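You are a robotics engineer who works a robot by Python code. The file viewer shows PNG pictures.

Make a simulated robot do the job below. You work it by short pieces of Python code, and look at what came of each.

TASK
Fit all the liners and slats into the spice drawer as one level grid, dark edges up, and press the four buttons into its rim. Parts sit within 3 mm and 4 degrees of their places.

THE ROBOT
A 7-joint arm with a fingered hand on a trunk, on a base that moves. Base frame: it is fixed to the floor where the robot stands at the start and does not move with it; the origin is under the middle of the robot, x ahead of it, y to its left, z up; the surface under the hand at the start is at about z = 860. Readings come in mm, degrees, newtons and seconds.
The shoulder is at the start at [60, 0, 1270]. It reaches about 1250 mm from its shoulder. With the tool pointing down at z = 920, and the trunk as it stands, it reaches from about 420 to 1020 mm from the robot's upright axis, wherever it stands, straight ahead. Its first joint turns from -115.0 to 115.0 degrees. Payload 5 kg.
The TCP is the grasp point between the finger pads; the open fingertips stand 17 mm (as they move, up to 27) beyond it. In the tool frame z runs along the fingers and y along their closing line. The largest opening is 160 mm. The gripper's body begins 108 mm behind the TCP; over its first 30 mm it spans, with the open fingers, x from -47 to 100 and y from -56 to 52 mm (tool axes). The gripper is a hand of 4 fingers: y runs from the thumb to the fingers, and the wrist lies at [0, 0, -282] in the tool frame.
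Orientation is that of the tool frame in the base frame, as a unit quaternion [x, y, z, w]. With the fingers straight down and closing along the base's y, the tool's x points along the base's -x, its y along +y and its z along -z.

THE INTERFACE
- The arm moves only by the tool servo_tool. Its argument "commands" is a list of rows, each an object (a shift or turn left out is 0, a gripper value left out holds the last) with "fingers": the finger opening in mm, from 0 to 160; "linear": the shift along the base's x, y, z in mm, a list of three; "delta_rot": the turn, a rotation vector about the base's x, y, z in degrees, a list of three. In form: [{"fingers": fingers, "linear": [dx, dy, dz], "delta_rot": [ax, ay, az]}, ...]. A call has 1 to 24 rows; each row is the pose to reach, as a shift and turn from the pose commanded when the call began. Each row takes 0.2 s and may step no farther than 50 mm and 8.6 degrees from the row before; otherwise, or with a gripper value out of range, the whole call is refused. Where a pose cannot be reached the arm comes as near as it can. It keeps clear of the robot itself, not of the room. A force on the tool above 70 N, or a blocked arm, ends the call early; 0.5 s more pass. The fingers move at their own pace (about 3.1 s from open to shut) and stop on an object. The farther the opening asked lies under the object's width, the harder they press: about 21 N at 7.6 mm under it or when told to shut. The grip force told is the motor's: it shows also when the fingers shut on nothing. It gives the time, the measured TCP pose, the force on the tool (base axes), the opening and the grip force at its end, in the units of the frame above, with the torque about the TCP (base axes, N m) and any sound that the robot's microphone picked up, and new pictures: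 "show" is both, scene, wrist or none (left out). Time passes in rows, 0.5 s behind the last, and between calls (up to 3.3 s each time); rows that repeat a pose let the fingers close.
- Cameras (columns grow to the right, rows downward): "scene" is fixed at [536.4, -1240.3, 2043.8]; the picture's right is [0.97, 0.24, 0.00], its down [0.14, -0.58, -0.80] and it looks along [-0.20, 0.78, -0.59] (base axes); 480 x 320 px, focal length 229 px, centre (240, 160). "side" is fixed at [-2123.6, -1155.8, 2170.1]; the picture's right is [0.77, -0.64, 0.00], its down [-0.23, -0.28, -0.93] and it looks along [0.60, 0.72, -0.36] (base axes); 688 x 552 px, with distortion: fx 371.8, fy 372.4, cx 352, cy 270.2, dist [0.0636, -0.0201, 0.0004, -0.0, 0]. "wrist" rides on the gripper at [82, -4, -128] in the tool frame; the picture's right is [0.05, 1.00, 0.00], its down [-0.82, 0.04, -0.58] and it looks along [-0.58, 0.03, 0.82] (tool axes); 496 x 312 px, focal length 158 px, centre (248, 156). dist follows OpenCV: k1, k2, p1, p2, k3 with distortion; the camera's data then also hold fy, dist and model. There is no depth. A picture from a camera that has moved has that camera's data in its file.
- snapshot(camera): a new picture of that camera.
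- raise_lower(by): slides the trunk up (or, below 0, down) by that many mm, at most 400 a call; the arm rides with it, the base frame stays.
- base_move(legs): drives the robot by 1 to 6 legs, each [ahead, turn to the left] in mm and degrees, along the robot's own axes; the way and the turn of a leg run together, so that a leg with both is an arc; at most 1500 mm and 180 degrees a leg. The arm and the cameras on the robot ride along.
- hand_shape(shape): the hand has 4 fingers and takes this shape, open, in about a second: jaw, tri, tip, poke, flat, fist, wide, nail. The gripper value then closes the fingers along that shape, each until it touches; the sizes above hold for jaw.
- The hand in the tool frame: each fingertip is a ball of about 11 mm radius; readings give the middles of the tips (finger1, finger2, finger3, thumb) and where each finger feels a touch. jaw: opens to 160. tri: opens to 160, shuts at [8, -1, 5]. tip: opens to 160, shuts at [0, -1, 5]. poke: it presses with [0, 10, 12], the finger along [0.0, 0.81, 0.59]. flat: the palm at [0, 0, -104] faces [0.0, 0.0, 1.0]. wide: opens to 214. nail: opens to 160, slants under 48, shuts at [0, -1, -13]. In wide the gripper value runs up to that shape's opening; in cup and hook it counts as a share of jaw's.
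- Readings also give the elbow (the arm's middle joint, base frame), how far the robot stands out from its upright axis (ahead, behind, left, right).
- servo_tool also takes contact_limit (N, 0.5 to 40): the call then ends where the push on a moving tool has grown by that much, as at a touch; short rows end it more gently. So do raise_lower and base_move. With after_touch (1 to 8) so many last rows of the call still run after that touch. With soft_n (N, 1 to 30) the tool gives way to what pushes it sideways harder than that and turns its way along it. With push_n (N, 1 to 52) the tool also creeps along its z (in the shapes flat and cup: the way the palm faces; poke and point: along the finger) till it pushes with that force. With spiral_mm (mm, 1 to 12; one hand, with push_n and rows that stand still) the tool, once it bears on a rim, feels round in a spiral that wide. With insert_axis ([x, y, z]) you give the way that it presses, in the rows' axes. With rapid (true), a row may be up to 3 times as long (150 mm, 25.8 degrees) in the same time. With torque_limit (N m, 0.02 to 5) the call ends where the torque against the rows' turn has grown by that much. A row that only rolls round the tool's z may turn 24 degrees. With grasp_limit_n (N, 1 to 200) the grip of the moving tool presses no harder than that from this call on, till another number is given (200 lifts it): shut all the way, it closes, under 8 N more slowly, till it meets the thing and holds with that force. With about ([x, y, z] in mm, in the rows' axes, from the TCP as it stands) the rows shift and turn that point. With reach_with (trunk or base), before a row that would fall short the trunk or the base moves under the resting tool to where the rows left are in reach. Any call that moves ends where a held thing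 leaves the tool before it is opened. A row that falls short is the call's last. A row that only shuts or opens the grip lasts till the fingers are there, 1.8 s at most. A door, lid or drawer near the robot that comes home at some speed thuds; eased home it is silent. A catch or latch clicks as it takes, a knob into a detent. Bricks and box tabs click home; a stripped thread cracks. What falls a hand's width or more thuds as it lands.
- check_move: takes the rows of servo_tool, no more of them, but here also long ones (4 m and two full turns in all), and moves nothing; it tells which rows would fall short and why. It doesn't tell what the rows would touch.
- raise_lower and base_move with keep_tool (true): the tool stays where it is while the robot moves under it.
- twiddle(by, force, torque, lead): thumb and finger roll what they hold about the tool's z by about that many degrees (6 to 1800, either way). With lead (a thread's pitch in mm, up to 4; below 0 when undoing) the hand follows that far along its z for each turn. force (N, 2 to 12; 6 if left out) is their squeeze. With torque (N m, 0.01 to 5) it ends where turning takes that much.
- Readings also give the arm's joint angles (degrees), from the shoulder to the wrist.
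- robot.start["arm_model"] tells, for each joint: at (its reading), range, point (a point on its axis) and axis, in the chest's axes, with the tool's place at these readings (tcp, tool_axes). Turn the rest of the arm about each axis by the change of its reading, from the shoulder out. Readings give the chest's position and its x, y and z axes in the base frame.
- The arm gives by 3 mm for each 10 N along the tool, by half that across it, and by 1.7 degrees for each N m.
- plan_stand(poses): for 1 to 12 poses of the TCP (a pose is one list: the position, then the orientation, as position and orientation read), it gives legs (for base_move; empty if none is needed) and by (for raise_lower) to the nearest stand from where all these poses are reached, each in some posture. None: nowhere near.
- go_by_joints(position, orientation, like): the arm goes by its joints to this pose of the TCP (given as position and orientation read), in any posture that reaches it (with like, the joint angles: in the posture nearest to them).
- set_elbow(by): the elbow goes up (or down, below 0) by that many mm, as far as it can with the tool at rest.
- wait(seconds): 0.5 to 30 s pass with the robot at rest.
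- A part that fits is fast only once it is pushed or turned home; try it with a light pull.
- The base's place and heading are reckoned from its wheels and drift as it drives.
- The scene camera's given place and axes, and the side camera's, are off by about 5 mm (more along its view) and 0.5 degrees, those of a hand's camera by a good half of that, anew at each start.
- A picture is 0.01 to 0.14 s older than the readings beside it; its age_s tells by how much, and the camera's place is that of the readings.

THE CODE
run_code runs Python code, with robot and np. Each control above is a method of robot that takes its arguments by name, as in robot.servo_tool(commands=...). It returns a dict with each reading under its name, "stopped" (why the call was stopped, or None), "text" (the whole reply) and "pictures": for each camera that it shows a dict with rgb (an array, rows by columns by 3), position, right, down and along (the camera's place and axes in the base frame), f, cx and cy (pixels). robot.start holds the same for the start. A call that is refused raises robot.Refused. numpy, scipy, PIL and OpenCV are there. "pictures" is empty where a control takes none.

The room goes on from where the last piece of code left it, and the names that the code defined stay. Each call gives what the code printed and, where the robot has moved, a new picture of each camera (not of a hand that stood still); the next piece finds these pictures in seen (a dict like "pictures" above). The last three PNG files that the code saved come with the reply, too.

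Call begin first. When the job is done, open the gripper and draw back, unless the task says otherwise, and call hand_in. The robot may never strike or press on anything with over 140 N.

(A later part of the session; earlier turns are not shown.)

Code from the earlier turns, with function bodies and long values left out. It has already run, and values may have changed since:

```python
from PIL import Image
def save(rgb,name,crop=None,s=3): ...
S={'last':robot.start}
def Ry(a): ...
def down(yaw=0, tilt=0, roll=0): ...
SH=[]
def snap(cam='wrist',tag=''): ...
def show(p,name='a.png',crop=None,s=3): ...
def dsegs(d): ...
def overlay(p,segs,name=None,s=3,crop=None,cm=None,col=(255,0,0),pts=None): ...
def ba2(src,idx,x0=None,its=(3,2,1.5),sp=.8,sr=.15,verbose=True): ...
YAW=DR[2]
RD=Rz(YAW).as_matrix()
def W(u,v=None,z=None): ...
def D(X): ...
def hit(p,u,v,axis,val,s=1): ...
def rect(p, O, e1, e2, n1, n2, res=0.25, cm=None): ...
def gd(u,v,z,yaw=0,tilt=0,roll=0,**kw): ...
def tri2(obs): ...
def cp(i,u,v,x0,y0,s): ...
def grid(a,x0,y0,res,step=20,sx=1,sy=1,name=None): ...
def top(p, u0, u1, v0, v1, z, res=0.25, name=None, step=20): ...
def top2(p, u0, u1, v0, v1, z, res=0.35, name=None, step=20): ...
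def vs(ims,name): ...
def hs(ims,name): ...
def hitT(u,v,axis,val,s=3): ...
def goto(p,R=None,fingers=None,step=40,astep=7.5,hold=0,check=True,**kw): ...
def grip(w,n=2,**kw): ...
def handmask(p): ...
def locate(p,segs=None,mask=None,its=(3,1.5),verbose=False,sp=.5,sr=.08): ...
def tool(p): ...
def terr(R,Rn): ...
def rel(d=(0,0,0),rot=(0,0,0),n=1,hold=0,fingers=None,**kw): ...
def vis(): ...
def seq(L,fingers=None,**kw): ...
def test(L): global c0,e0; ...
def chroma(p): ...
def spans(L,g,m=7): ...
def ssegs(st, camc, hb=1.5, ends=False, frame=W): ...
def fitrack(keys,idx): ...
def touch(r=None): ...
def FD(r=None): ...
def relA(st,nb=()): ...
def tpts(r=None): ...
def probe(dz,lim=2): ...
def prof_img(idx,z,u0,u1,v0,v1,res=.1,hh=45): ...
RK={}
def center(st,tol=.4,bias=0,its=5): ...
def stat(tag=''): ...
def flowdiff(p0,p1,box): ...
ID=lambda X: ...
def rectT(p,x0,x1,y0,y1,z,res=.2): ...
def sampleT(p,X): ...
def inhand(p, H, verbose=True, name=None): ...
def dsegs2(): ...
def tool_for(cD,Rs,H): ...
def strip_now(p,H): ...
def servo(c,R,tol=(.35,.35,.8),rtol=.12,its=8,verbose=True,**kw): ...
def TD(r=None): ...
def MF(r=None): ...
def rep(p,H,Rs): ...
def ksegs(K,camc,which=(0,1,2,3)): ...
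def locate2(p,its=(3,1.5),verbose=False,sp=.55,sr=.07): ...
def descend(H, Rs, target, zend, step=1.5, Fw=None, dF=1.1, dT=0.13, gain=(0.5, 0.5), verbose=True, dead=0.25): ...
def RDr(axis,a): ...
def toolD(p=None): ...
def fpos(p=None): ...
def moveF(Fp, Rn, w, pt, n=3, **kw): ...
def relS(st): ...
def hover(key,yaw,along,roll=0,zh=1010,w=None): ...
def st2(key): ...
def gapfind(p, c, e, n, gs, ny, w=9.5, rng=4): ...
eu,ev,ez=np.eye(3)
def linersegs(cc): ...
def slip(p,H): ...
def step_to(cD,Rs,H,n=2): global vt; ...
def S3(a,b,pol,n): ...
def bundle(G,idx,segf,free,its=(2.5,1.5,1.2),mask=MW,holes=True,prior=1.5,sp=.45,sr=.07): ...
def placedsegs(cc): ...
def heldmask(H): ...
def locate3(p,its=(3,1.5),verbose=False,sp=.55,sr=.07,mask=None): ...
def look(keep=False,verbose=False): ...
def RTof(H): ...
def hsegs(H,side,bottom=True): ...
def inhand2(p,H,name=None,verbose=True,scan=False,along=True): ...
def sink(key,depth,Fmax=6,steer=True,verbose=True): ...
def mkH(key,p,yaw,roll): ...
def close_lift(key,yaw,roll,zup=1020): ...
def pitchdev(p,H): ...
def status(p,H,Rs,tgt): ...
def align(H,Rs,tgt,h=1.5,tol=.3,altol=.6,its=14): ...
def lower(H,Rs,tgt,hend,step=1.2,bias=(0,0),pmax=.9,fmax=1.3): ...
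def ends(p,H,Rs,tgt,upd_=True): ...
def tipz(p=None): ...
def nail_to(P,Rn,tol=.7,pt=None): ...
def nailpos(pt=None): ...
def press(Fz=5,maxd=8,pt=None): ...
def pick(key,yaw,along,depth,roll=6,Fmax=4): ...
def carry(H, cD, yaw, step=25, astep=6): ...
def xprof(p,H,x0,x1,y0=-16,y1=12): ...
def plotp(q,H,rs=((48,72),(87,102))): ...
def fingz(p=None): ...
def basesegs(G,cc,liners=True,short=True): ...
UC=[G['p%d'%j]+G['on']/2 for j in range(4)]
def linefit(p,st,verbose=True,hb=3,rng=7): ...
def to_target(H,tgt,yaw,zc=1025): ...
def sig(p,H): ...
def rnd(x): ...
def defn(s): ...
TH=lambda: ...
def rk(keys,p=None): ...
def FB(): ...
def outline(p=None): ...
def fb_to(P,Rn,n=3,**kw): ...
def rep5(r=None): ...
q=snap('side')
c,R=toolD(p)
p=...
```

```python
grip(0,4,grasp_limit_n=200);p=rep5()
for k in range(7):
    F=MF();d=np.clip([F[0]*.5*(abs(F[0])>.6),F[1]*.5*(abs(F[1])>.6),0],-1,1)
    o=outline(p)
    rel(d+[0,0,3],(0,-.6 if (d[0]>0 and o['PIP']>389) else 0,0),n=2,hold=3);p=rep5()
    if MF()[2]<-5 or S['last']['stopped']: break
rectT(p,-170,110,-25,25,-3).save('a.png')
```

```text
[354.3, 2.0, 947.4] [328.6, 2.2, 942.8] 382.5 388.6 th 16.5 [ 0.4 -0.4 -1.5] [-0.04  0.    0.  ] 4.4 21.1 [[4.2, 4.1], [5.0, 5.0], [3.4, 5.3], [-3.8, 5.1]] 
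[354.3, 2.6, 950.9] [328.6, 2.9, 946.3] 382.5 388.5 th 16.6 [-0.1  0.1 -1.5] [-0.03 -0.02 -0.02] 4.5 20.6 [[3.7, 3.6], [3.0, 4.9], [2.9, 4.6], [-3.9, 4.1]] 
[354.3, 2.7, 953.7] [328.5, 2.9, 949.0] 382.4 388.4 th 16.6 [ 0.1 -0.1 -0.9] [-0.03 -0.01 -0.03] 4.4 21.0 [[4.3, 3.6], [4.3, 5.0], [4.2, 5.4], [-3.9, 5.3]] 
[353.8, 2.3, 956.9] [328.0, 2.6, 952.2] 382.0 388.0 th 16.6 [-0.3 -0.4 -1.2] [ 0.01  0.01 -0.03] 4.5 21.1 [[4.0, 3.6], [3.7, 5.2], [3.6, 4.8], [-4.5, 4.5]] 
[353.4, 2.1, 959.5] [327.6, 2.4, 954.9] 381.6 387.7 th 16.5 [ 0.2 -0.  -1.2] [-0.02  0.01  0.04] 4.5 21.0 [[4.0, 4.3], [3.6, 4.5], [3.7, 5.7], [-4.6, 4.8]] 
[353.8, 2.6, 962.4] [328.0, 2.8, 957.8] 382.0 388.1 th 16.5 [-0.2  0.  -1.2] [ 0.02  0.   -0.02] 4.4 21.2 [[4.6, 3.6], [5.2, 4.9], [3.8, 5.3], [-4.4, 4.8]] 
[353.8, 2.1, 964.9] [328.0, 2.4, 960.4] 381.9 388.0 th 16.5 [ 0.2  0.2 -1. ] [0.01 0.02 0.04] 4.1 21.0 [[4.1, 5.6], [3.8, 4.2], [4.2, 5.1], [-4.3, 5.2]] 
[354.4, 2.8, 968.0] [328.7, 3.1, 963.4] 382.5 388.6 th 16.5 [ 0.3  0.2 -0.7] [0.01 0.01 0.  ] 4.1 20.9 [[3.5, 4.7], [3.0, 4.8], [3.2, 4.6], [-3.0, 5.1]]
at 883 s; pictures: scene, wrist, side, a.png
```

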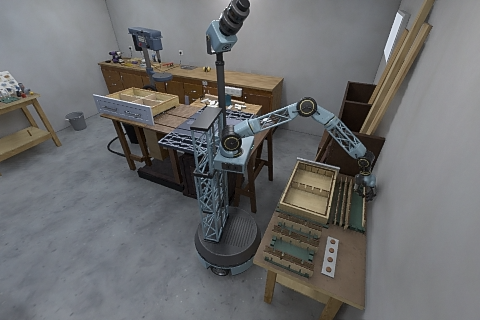

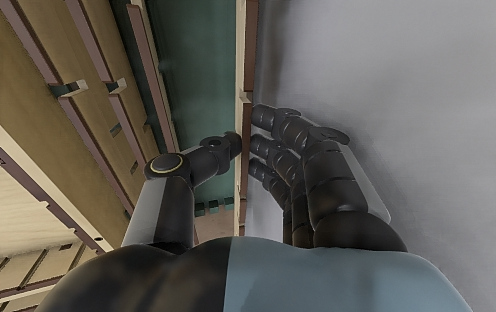

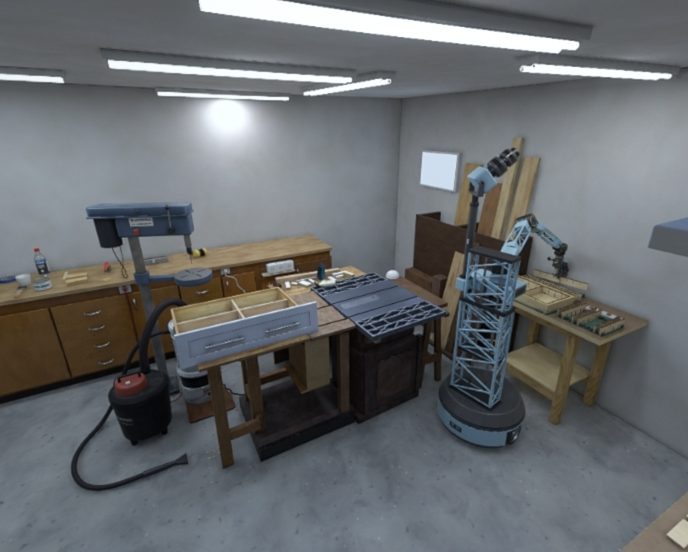

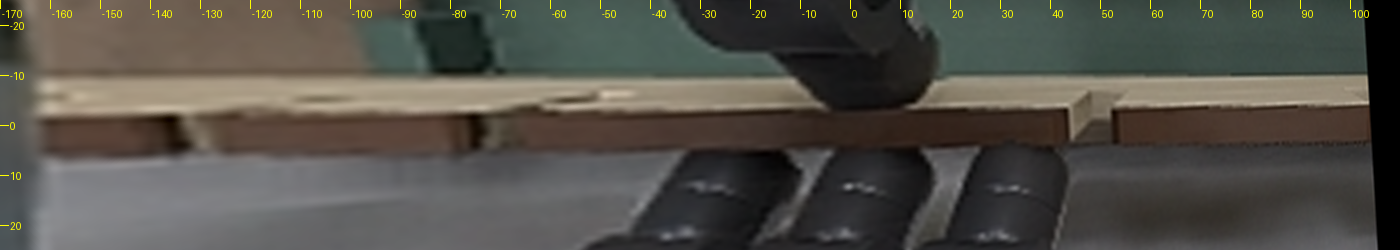

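```python
rel((-8,0,16),n=4,hold=1,contact_limit=3);p=rep5()
st=RK['B5'];HD=dict(c=np.array([-.3,.3,-.5]),yaw=-.4,pitch=-4.3,roll=9.5,t=7.3,L=231.7,gaps=list(st['g'][0]),bg=[-7.7],gy=0,key='B5',wt=1.1)
S['H']=HD
HD=inhand2(p,HD,scan=True);HD=inhand2(p,HD,name='b.png');S['H']=HD;HD['ref']=sig(p,HD)
Rs=down(YAW-90)
c,R=tool_for([324.4,0,980],Rs,HD);r=goto(c,R,step=4,astep=1.5,hold=2,contact_limit=3)
p=look();e,c,R,F,T,pd=status(p,HD,Rs,(324.4,0));print(outline(p));show(p,'a.png',(110,0,390,250),4)
q=snap('side');SH.pop();save(q['rgb'],'c.png',(500,240,620,320),9)
```

```text
[345.6, 1.7, 984.0] [319.8, 2.0, 979.3] 373.7 379.7 th 16.6 [-0.1 -0.3 -2.1] [ 0.01  0.04 -0.02] 4.3 20.6 [[4.2, 3.8], [3.9, 4.6], [3.7, 5.2], [-4.1, 4.5]] 
in hand c [-0.3   0.84 -0.5 ] yaw -0.98 roll 9.53 (63) gaps [[-119.5, -1.8, 39.3], [-67.5, -2.8, 10.9], [46.7, -0.5, 12.2]]
in hand c [-0.3   0.84 -0.5 ] yaw -0.98 roll 9.53 (64) gaps [[-119.5, -1.8, 39.3], [-67.5, -2.8, 10.9], [46.7, -0.5, 12.2]]
lat -1.40 -1.15 al -0.70 h -11.9 -11.2 | top 979.7 rot [-0.01 -0.08 -0.03] | F -0.0  0.3 up  0.0 Tp  0.01 Ty  0.02 | pit 0.0(1.0) yaw -0.89 roll 9.7(92)
{'fb': [334.7, -0.0, 975.6], 'tb': [308.6, 0.2, 974.1], 'DIP': np.float64(365.3), 'PIP': np.float64(376.2)}
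at 886 s; pictures: scene, wrist, side, b.png, a.png, c.png
```

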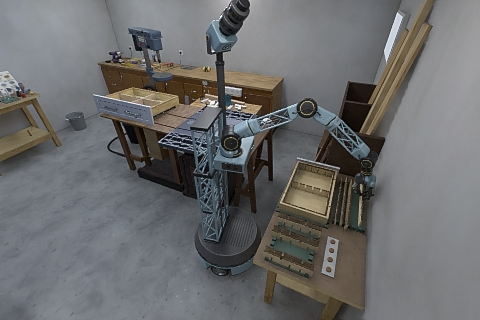

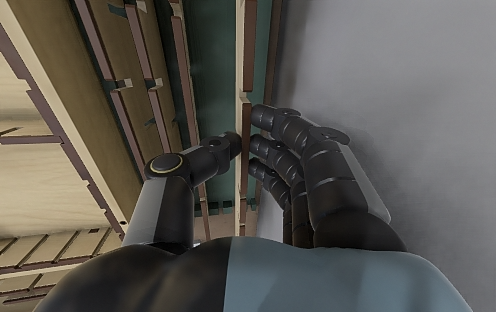

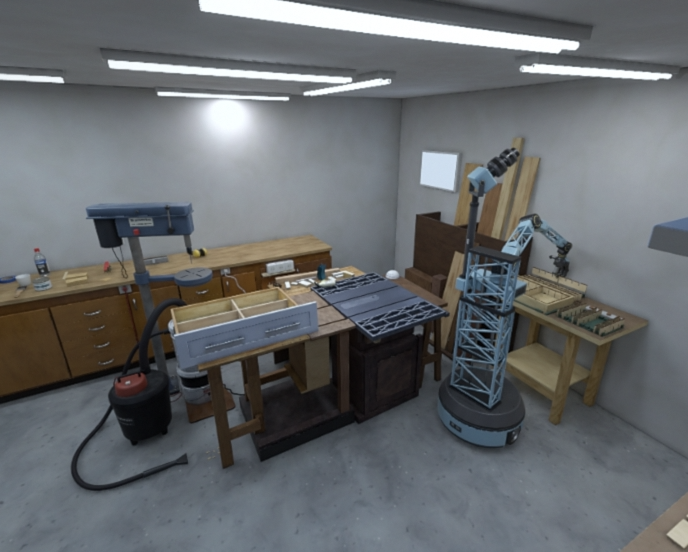

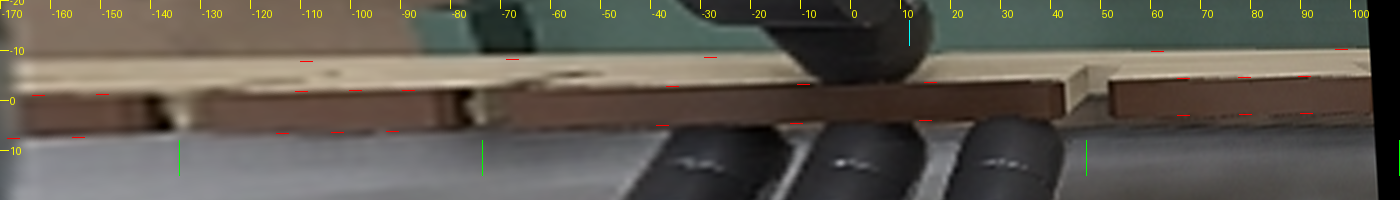

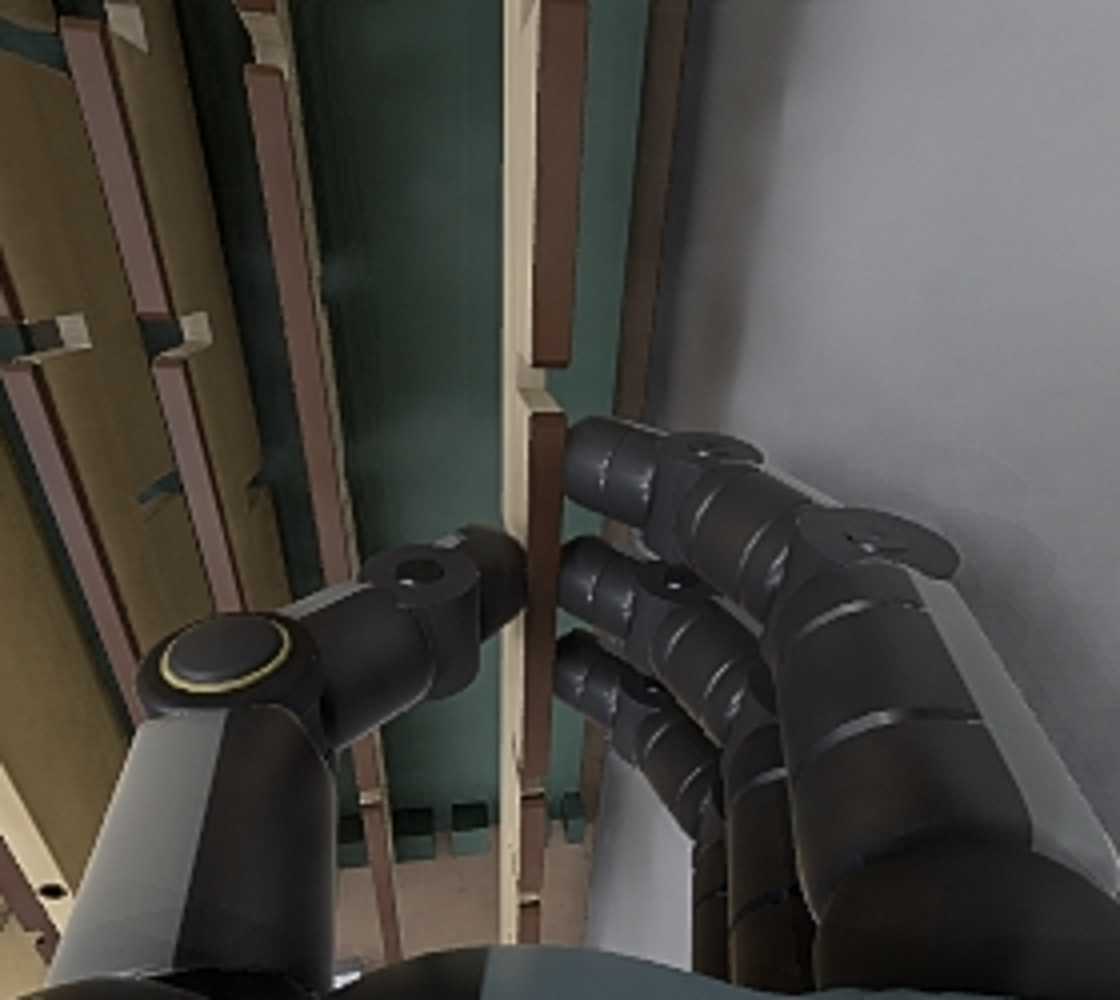

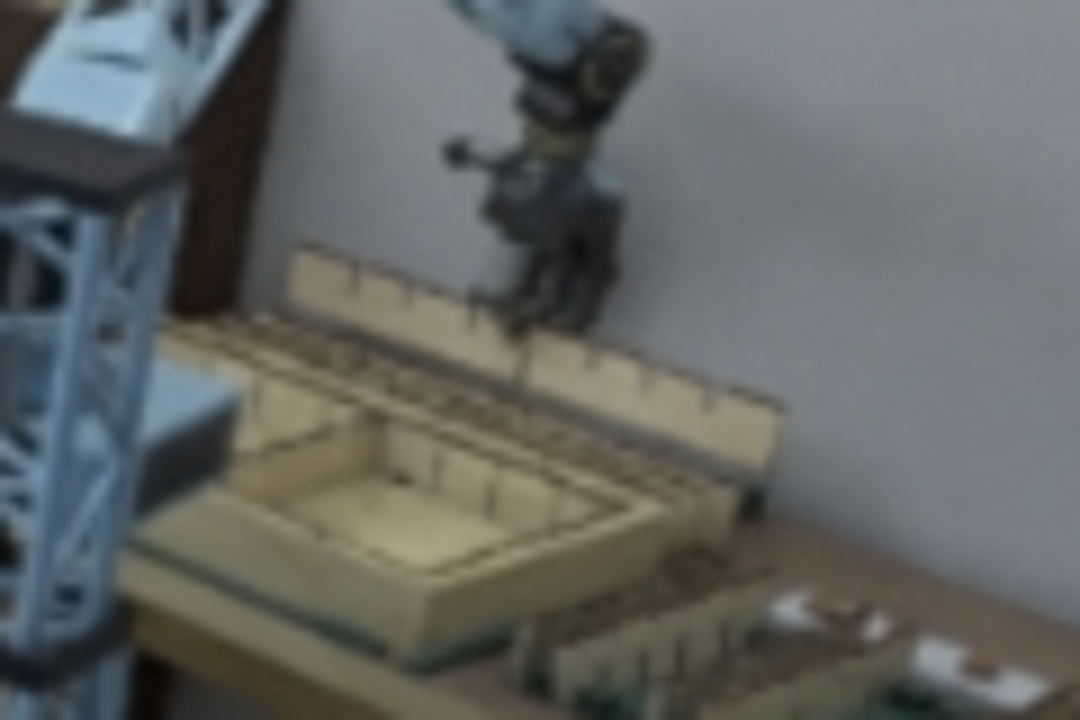

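```python
def setdown(H,Rs,tgt,ztop=924.8,pmax=3):
    Rt_=RD.T@Rs.as_matrix();p=look();e,c,R,F,T,pd=status(p,H,Rs,tgt)
    for k in range(22):
        dz=min(10 if c[2]>962 else 3,c[2]-ztop)
        if dz<.4: break
        r=rel(-Rt_[:,1]*e[:,0].mean()*.5-ez*dz,n=int(np.ceil(dz/2)),hold=3);p=look();e,c,R,F,T,pd=status(p,H,Rs,tgt)
        if H['wt']-F[2]>2.5 or abs(pd)>pmax or r['stopped']: break
    return p
p=setdown(HD,Rs,(324.4,0));show(p,'a.png',(110,0,390,250),4)
```

```text
lat -1.40 -1.17 al -0.74 h -11.9 -11.2 | top 979.7 rot [-0.01 -0.08 -0.03] | F -0.0  0.3 up  0.0 Tp  0.01 Ty  0.02 | pit 0.0(1.0) yaw -0.89 roll 9.7(91)
lat -0.75 -0.58 al -0.16 h -21.3 -20.6 | top 970.2 rot [-0.09 -0.08 -0.02] | F -0.3 -0.2 up -0.3 Tp  0.01 Ty  0.01 | pit 0.0(1.0) yaw -0.90 roll 9.6(89)
lat  0.16  0.24 al -0.54 h -30.1 -29.6 | top 961.3 rot [-0.17 -0.07 -0.01] | F -0.2  0.3 up -0.3 Tp -0.02 Ty -0.01 | pit 0.0(1.0) yaw -0.91 roll 9.6(97)
lat -0.94 -0.23 al -0.81 h -34.3 -33.6 | top 957.2 rot [-0.28 -0.09 -0.09] | F -0.4 -0.2 up -0.4 Tp -0.03 Ty -0.01 | pit 0.0(1.0) yaw -0.97 roll 9.5(98)
lat  0.17  0.72 al -0.76 h -36.6 -36.1 | top 954.9 rot [-0.38 -0.06 -0.07] | F  0.3  0.3 up -0.3 Tp  0.01 Ty -0.01 | pit 0.0(1.0) yaw -0.99 roll 9.4(102)
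lat -0.43  0.32 al -0.43 h -40.3 -39.7 | top 951.2 rot [-0.32 -0.08 -0.09] | F  0.1 -0.1 up -0.2 Tp -0.00 Ty -0.02 | pit 0.0(1.0) yaw -0.97 roll 9.4(105)
lat  0.47  0.86 al -0.55 h -43.1 -42.7 | top 948.3 rot [-0.21 -0.05 -0.05] | F  0.3 -0.1 up -0.2 Tp -0.00 Ty  0.02 | pit 0.0(1.0) yaw -0.93 roll 9.5(95)
lat -0.79 -0.40 al -0.93 h -45.6 -45.0 | top 945.9 rot [-0.23 -0.08 -0.05] | F  0.2 -0.2 up -0.2 Tp  0.04 Ty  0.02 | pit 0.0(1.0) yaw -0.92 roll 9.5(100)
lat -0.60 -0.09 al -0.51 h -48.8 -48.0 | top 942.8 rot [-0.22 -0.1  -0.06] | F -0.1 -0.2 up -0.3 Tp -0.03 Ty  0.01 | pit 0.0(1.0) yaw -0.92 roll 9.5(92)
lat  1.46  1.88 al -0.09 h -52.3 -51.6 | top 939.2 rot [-0.19 -0.09 -0.05] | F  0.2 -0.1 up -0.3 Tp  0.01 Ty  0.04 | pit 0.0(1.0) yaw -0.91 roll 9.5(95)
lat  2.27 -1.90 al -0.82 h -54.4 -54.8 | top 936.6 rot [-0.01  0.04  0.51] | F  0.3 -0.0 up -0.6 Tp -0.01 Ty  0.00 | pit 0.0(0.9) yaw -0.37 roll 9.7(85)
lat  1.87 -2.29 al -0.24 h -58.4 -58.5 | top 932.8 rot [-0.02  0.02  0.51] | F -0.1 -0.3 up -0.2 Tp -0.04 Ty -0.02 | pit 0.0(0.9) yaw -0.29 roll 9.6(76)
lat  1.66 -3.36 al -1.05 h -61.1 -61.2 | top 930.0 rot [-0.21  0.02  0.62] | F  0.2 -0.5 up -0.4 Tp -0.03 Ty  0.02 | pit -0.1(0.9) yaw -0.22 roll 9.4(73)
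lat  2.13 -2.39 al  0.08 h -62.8 -62.7 | top 928.5 rot [-0.05 -0.    0.56] | F -0.1 -0.1 up -0.3 Tp -0.01 Ty -0.02 | pit 0.0(0.9) yaw -0.26 roll 9.6(67)
lat  2.15 -2.13 al -0.32 h -66.0 -66.8 | top 924.8 rot [-0.07  0.1   0.53] | F  0.5  0.2 up  0.1 Tp  0.06 Ty  0.01 | pit 0.0(1.0) yaw -0.30 roll 9.6(68)
at 903 s; pictures: scene, wrist, side, a.png
```

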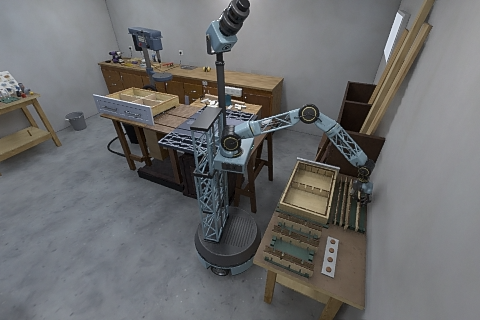

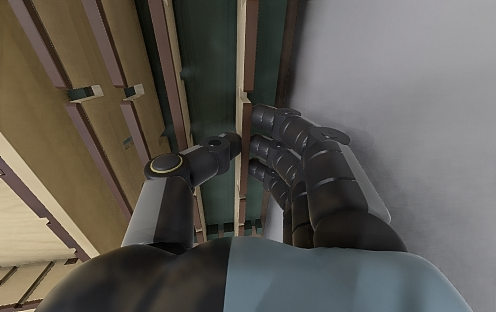

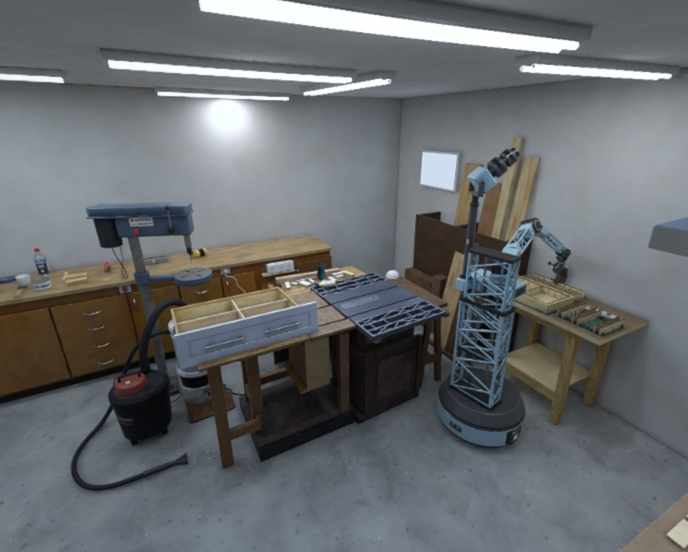

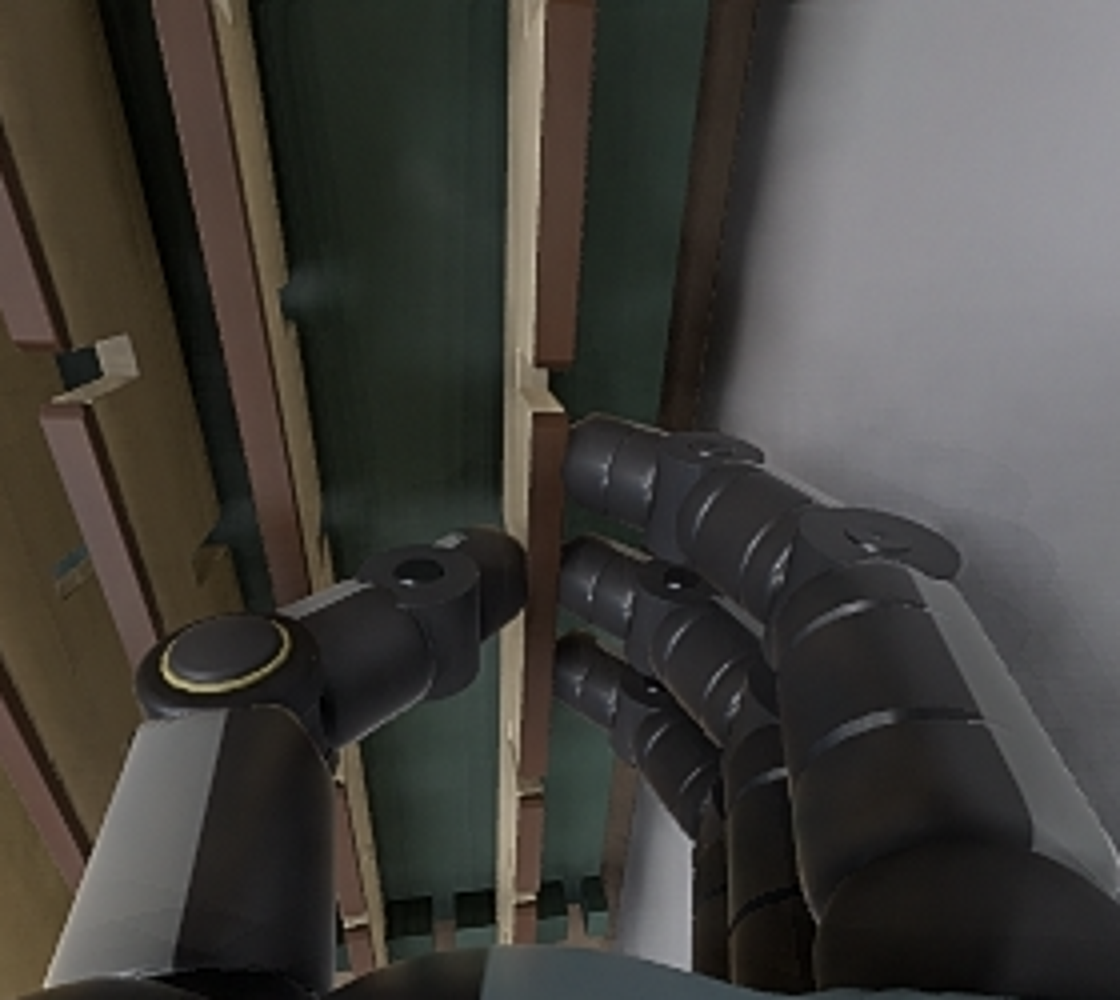

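```python
for k in range(5):
    rel((0,0,-.8),hold=3);p=look();e,c,R,F,T,pd=status(p,HD,Rs,(324.4,0))
    if HD['wt']-F[2]>2.5: break
grip(12,4);S['H']=None;stat()
rel((0,0,25),n=5,hold=2);RK['B5']['c'][0]=324.4
p=look(True);print(rk(['B5'],p));top(p,290,360,-150,130,925.4,.25,'a.png',step=10)
```

```text
lat  2.20 -1.36 al  0.17 h -66.8 -66.7 | top 924.4 rot [-0.31 -0.01  0.44] | F  0.2  0.0 up -0.2 Tp -0.01 Ty -0.02 | pit 0.0(0.9) yaw -0.39 roll 9.4(60)
lat  2.20 -1.25 al  0.27 h -67.2 -67.3 | top 923.9 rot [-0.3   0.01  0.43] | F -0.3 -0.0 up  2.7 Tp  0.01 Ty  0.00 | pit 0.0(0.9) yaw -0.40 roll 9.4(62)
 [324.39   0.92 922.1 ] w 11.6 gf 0.1 T [0.02, -0.02, 0.02] ['mean force: [0.05, -0.02, 0.87]'] 
[np.float64(324.5)]
at 908 s; pictures: scene, wrist, side, a.png
```

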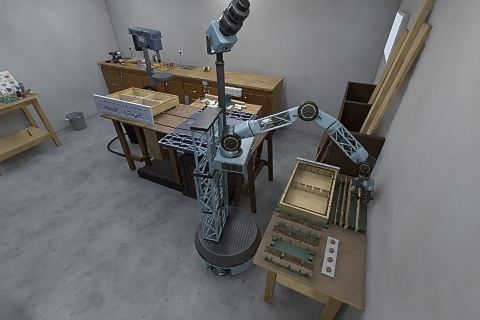

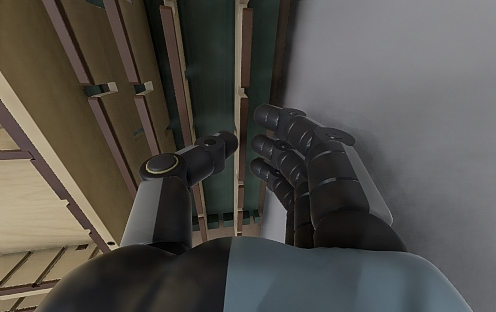

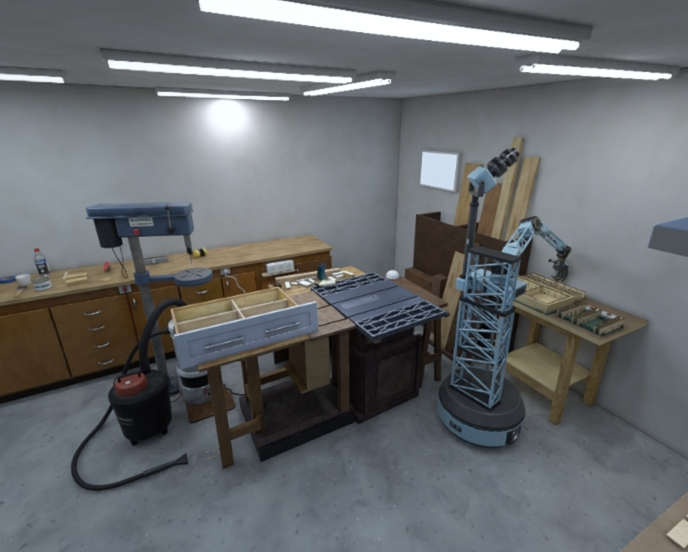

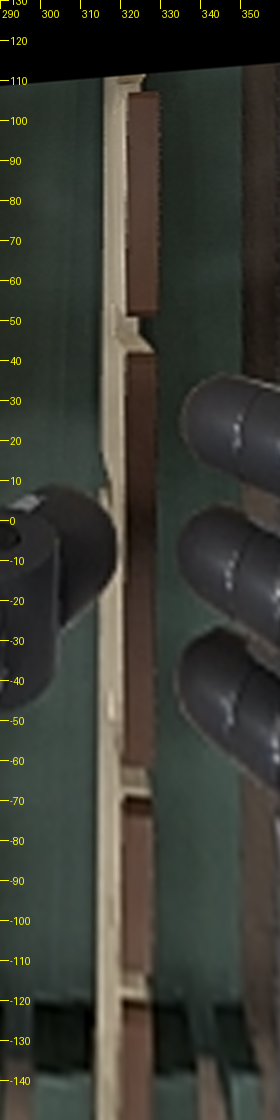

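```python
RK['B5']['ang']=89.65
pick('B5',-90,0,3,roll=7)
HD=close_lift('B5',-90,7,zup=1025);HD['ref']=sig(SH[-1],HD);print(HD['wt'])
plotp(SH[-1],HD).save('c.png')
```

```text
centred off -0.14 [325.49  -0.67 948.54] line [-0.85  0.    0.  ]
ori err [-0.19 -0.26 -0.09] along [0.   0.67 0.  ]
centred off 0.24 [325.05  -0.63 936.87] line [-0.8  0.   0. ]
off -0.33 [324.78  -0.89 922.24] 0.0 [ 0.4 -0.   0.5] 7.4 [None, None, None, None]
off -0.32 [324.77  -0.89 922.19] 0.0 [-0.  -0.1 -0.1] 5.8 [None, None, None, None]
off -0.54 [325.74  -0.38 922.34] -0.7 [-0.   0.   0.5] 3.2 [[4.5, 5.6], [2.3, 4.8], [3.9, 6.1], [-5.5, 5.2]]
[-0.1 -0.  -1.1] 3.1 [[4.0, 4.9], [3.5, 5.2], [2.7, 5.1], [-4.0, 4.8]]
[ 0.1  0.  -1. ] 3.1 [[3.4, 5.0], [3.0, 4.8], [2.7, 5.2], [-4.9, 5.3]]
 [ 324.41   -0.71 1024.1 ] w 3.1 gf 21.2 T [-0.02, -0.01, -0.02] ['mean force: [-0.32, -0.2, -1.18]', 'touch: [[30.3, 3.4, 5.2], [-1.2, 3.2, 4.6], [-29.8, 2.6, 5.0], [0.2, -5.5, 4.5]]'] 
in hand c [ 0.38 -0.09  1.8 ] yaw 0.36 roll 6.83 (73) gaps [[-119.5, 0.7, 33.9], [-67.5, -1.2, 27.0], [46.7, 1.0, 68.4]]
1.18
at 930 s; pictures: scene, wrist, side, b.png, a.png, c.png
```

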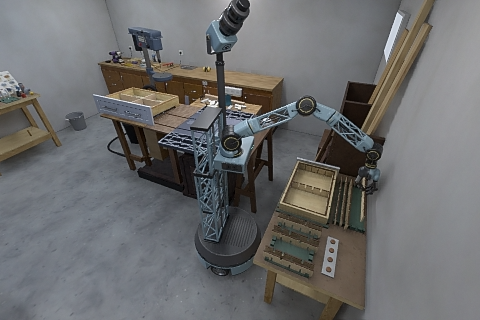

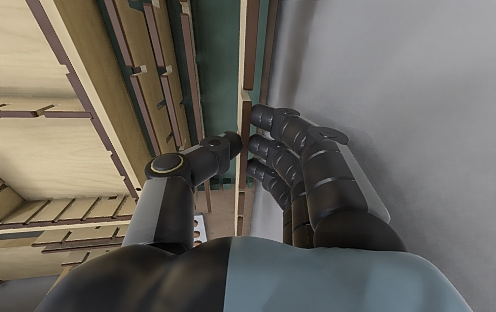

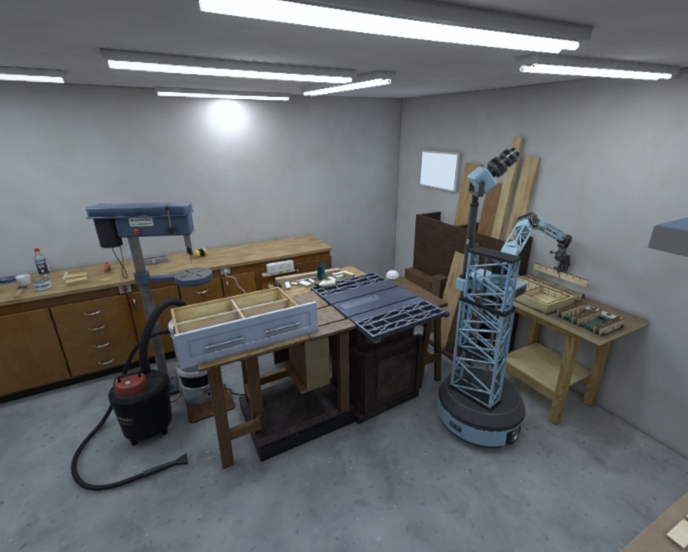

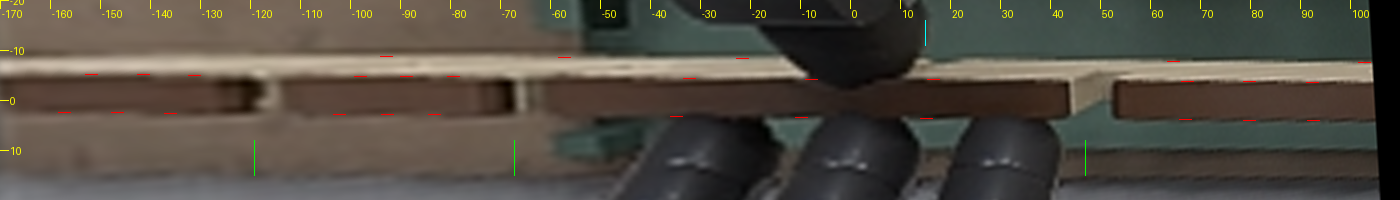

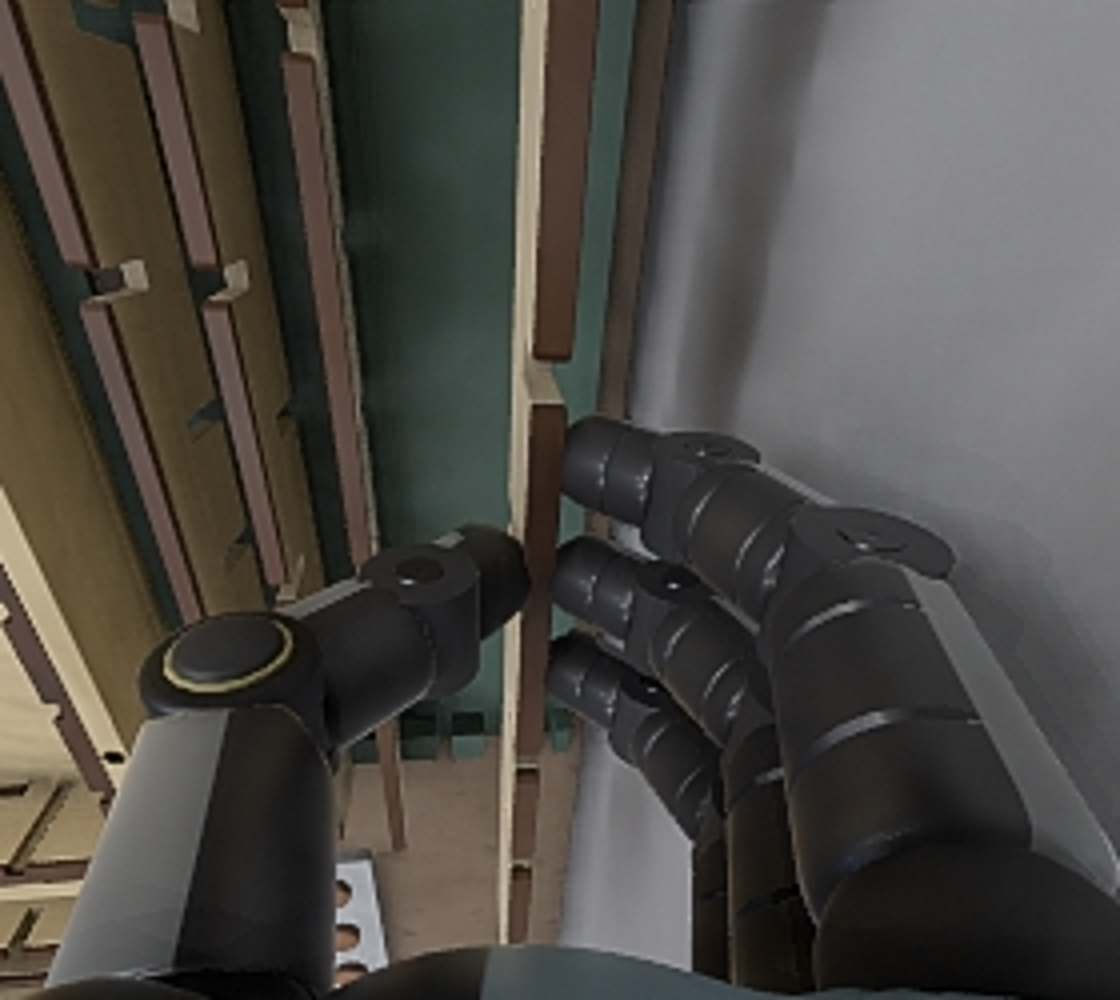

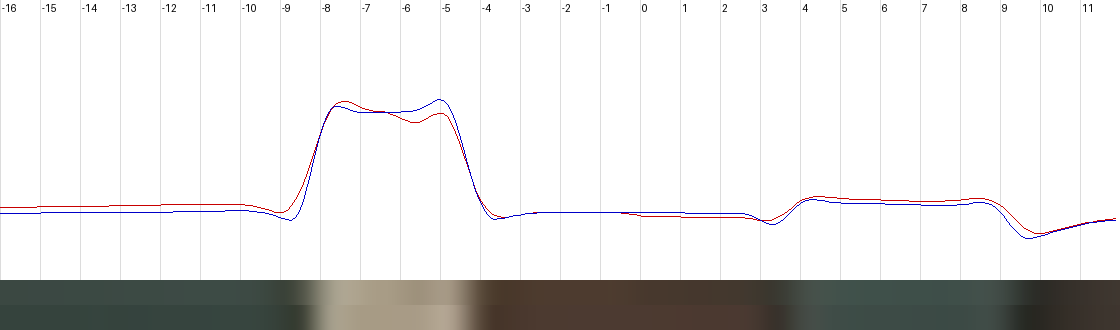

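```python
HD['c'][0]=1.15;HD['gaps']=[-175.6,-119.7,-67.7,46.2,112.2,168.0]
tgt=(UC[2],0.)
Rs=to_target(HD,tgt,-90)
p=look(True,True);HD=inhand2(p,HD,name='b.png');S['H']=HD;HD['ref']=sig(p,HD)
e,c,R,F,T,pd=status(p,HD,Rs,tgt);show(p,'a.png',None,2);plotp(p,HD).save('c.png');print(S['last']['joint angles'])
```

```text
joints [-32.4, 33.2, -33.8, 121.2, 35.6, 27.6, -16.2] elbow [445.7, 142.1, 1659.9]
locate n 220 115 0 dv [-0.13 -0.27 -0.94 -0.03  0.01  0.03] sd [0.27 0.13 0.08 0.03 0.05 0.02] mad 0.11
in hand c [ 1.15 -0.02  1.8 ] yaw 0.24 roll 6.51 (17) gaps [[-119.7, 0.2, 38.1], [-67.7, -2.4, 30.1], [46.2, 0.9, 115.5]]
lat  1.86  1.34 al  0.97 h  12.6  12.6 | top 1003.8 rot [0.04 0.01 0.06] | F  0.0  0.2 up  0.0 Tp  0.00 Ty -0.01 | pit 0.0(1.0) yaw 0.24 roll 6.5(17)
[-30.1, 35.1, -31.4, 120.6, 37.2, 26.6, -17.7]
at 934 s; pictures: scene, wrist, side, b.png, a.png, c.png
```

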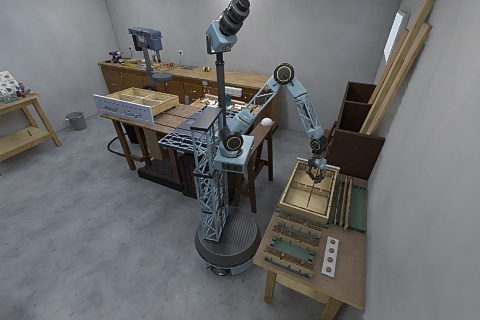

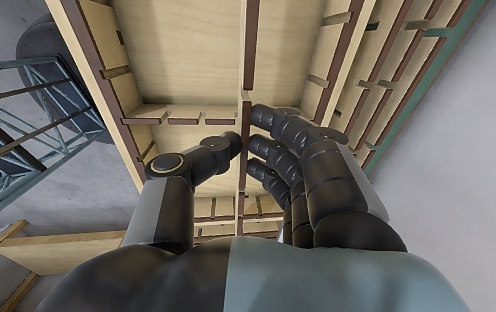

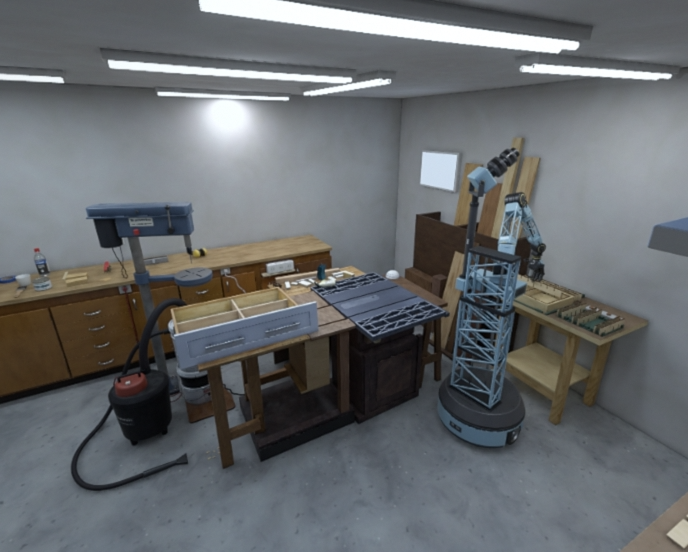

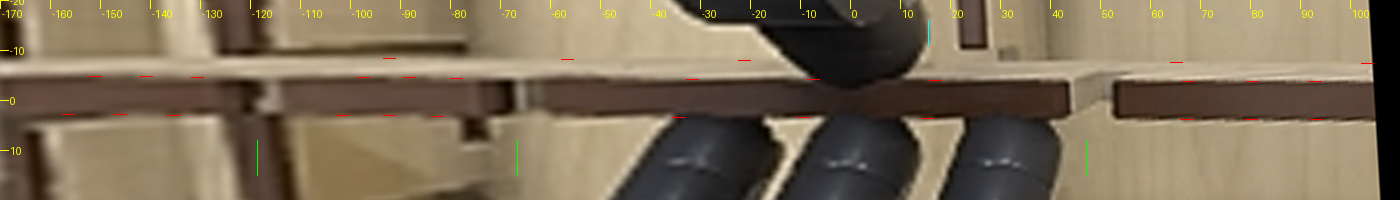

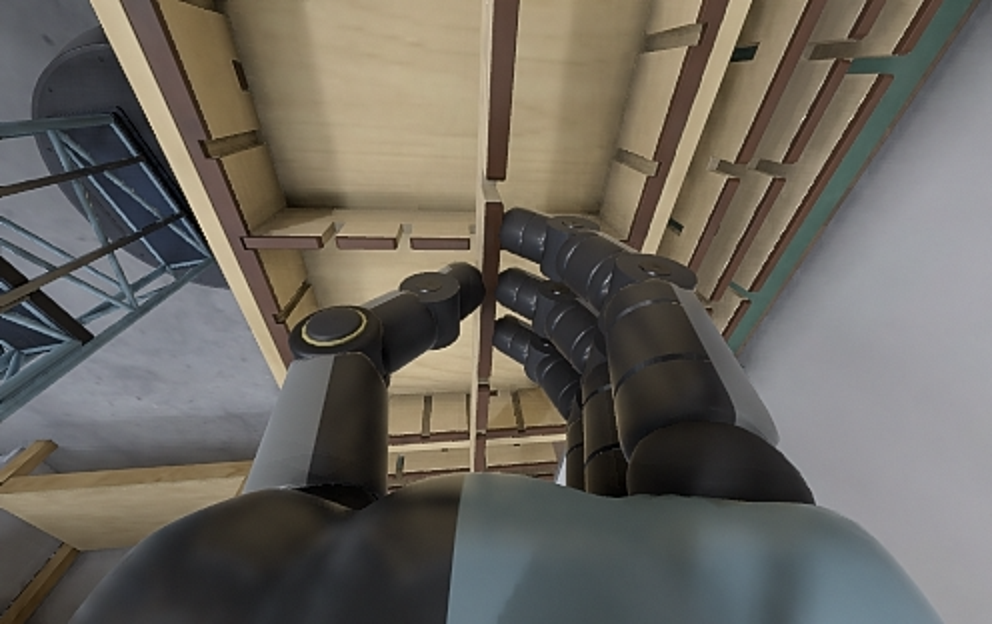

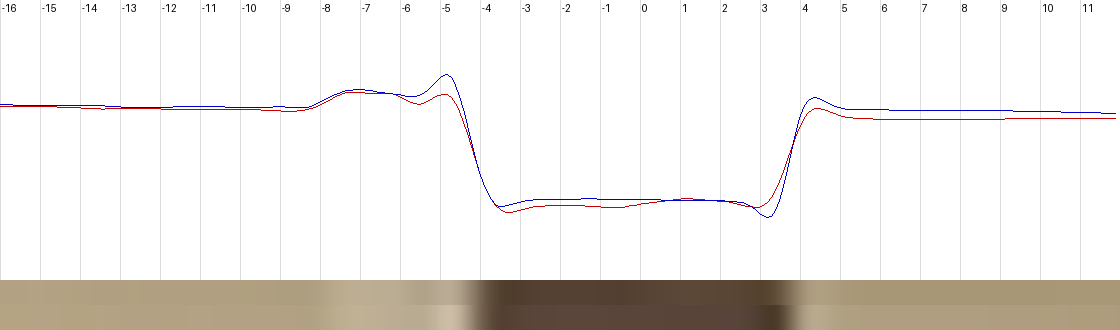

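```python
p,ok=align(HD,Rs,tgt,h=2,tol=.45,altol=.5);print(ok)
if ok:
    p,ok=lower(HD,Rs,tgt,-6);print(ok)
show(p,'a.png',(110,0,390,250),3)
```

```text
lat  1.85  1.34 al  0.97 h  12.6  12.6 | top 1003.8 rot [0.04 0.01 0.06] | F  0.0  0.2 up  0.0 Tp  0.00 Ty -0.01 | pit 0.0(1.0) yaw 0.24 roll 6.5(16)
lat -0.21 -0.62 al  0.58 h   4.3   4.1 | top 995.4 rot [0.03 0.03 0.05] | F -0.2 -0.3 up -0.2 Tp -0.00 Ty  0.03 | pit 0.0(1.0) yaw 0.28 roll 6.5(19)
lat  0.42 -0.17 al -0.23 h   2.8   2.4 | top 993.8 rot [0.   0.05 0.07] | F -0.1  0.2 up -0.3 Tp  0.02 Ty  0.05 | pit 0.0(1.0) yaw 0.27 roll 6.5(19)
True
lat  0.43 -0.18 al -0.23 h   2.8   2.4 | top 993.8 rot [0.01 0.05 0.07] | F -0.1  0.2 up -0.3 Tp  0.02 Ty  0.05 | pit 0.0(1.0) yaw 0.27 roll 6.5(19)
lat  0.13 -0.49 al -0.40 h   1.4   1.0 | top 992.4 rot [-0.02  0.05  0.08] | F  0.1 -0.2 up  0.0 Tp -0.01 Ty -0.02 | pit 0.0(1.0) yaw 0.27 roll 6.5(20)
lat  0.15 -0.32 al -0.19 h  -0.3  -0.5 | top 990.8 rot [-0.02  0.02  0.06] | F  0.2 -0.1 up -0.3 Tp  0.02 Ty  0.00 | pit 0.0(1.0) yaw 0.26 roll 6.5(20)
lat -2.28  2.05 al -0.22 h  -1.3  -0.4 | top 990.3 rot [ 0.18 -0.12 -0.54] | F  0.1  0.1 up  0.5 Tp -0.06 Ty  0.04 | pit 0.9(1.0) yaw -0.38 roll 6.7(21)
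CATCH None
False
at 939 s; pictures: scene, wrist, side, a.png
```

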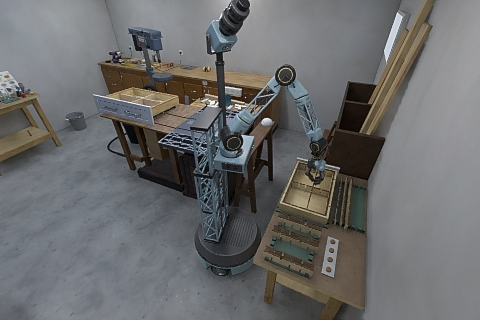

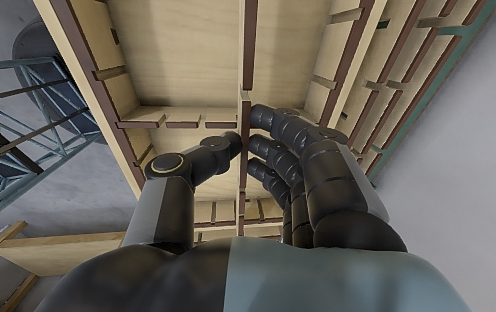

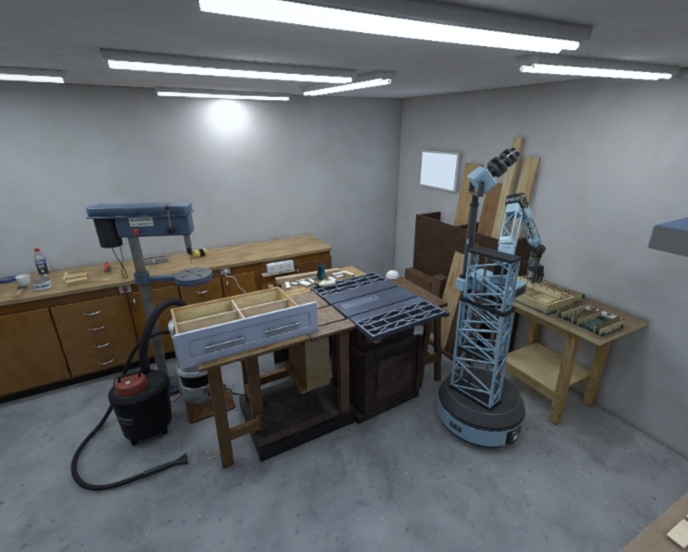

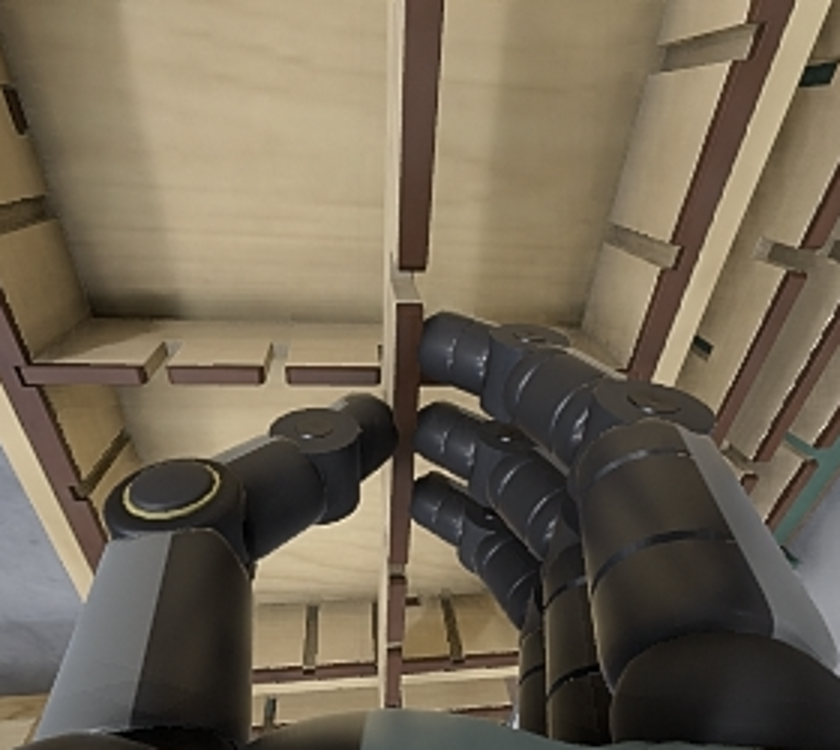

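```python
pb=[q for q in SH if q.get('mask') is not None][-1]
vs([rectT(pb,-175,110,-16,16,1.8),rectT(p,-175,110,-16,16,1.8)],'a.png')
im=Image.new('RGB',(1200,700))
for j,q in enumerate((pb,p)): im.paste(Image.fromarray(q['rgb'][180:245,215:271]).resize((600,700),Image.BICUBIC),(600*j,0))
im.save('b.png')
print(inhand2(p,HD)['obs']);print(S['last']['fingertips'],tpts())
```

```text
in hand c [1.15 0.03 1.8 ] yaw -0.38 roll 6.67 (21) gaps [[-119.7, 1.8, 33.5], [-67.7, -0.5, 34.5], [46.2, 0.8, 106.0]]
[(-119.7, np.float64(1.849999999999944), np.float64(33.48367154542754)), (-67.7, np.float64(-0.45000000000004814), np.float64(34.46237251277341)), (46.2, np.float64(0.8499999999999472), np.float64(106.01680866461484))]
[[29.8, 10.8, 6.4], [-0.2, 12.1, 6.8], [-29.9, 12.5, 8.0], [0.5, -14.5, 3.9]] [[30.0, 2.3, 5.7], [0.1, 3.5, 5.5], [-29.9, 3.7, 5.6], [0.0, -5.5, 4.8]]
at 939 s; pictures: a.png, b.png
```

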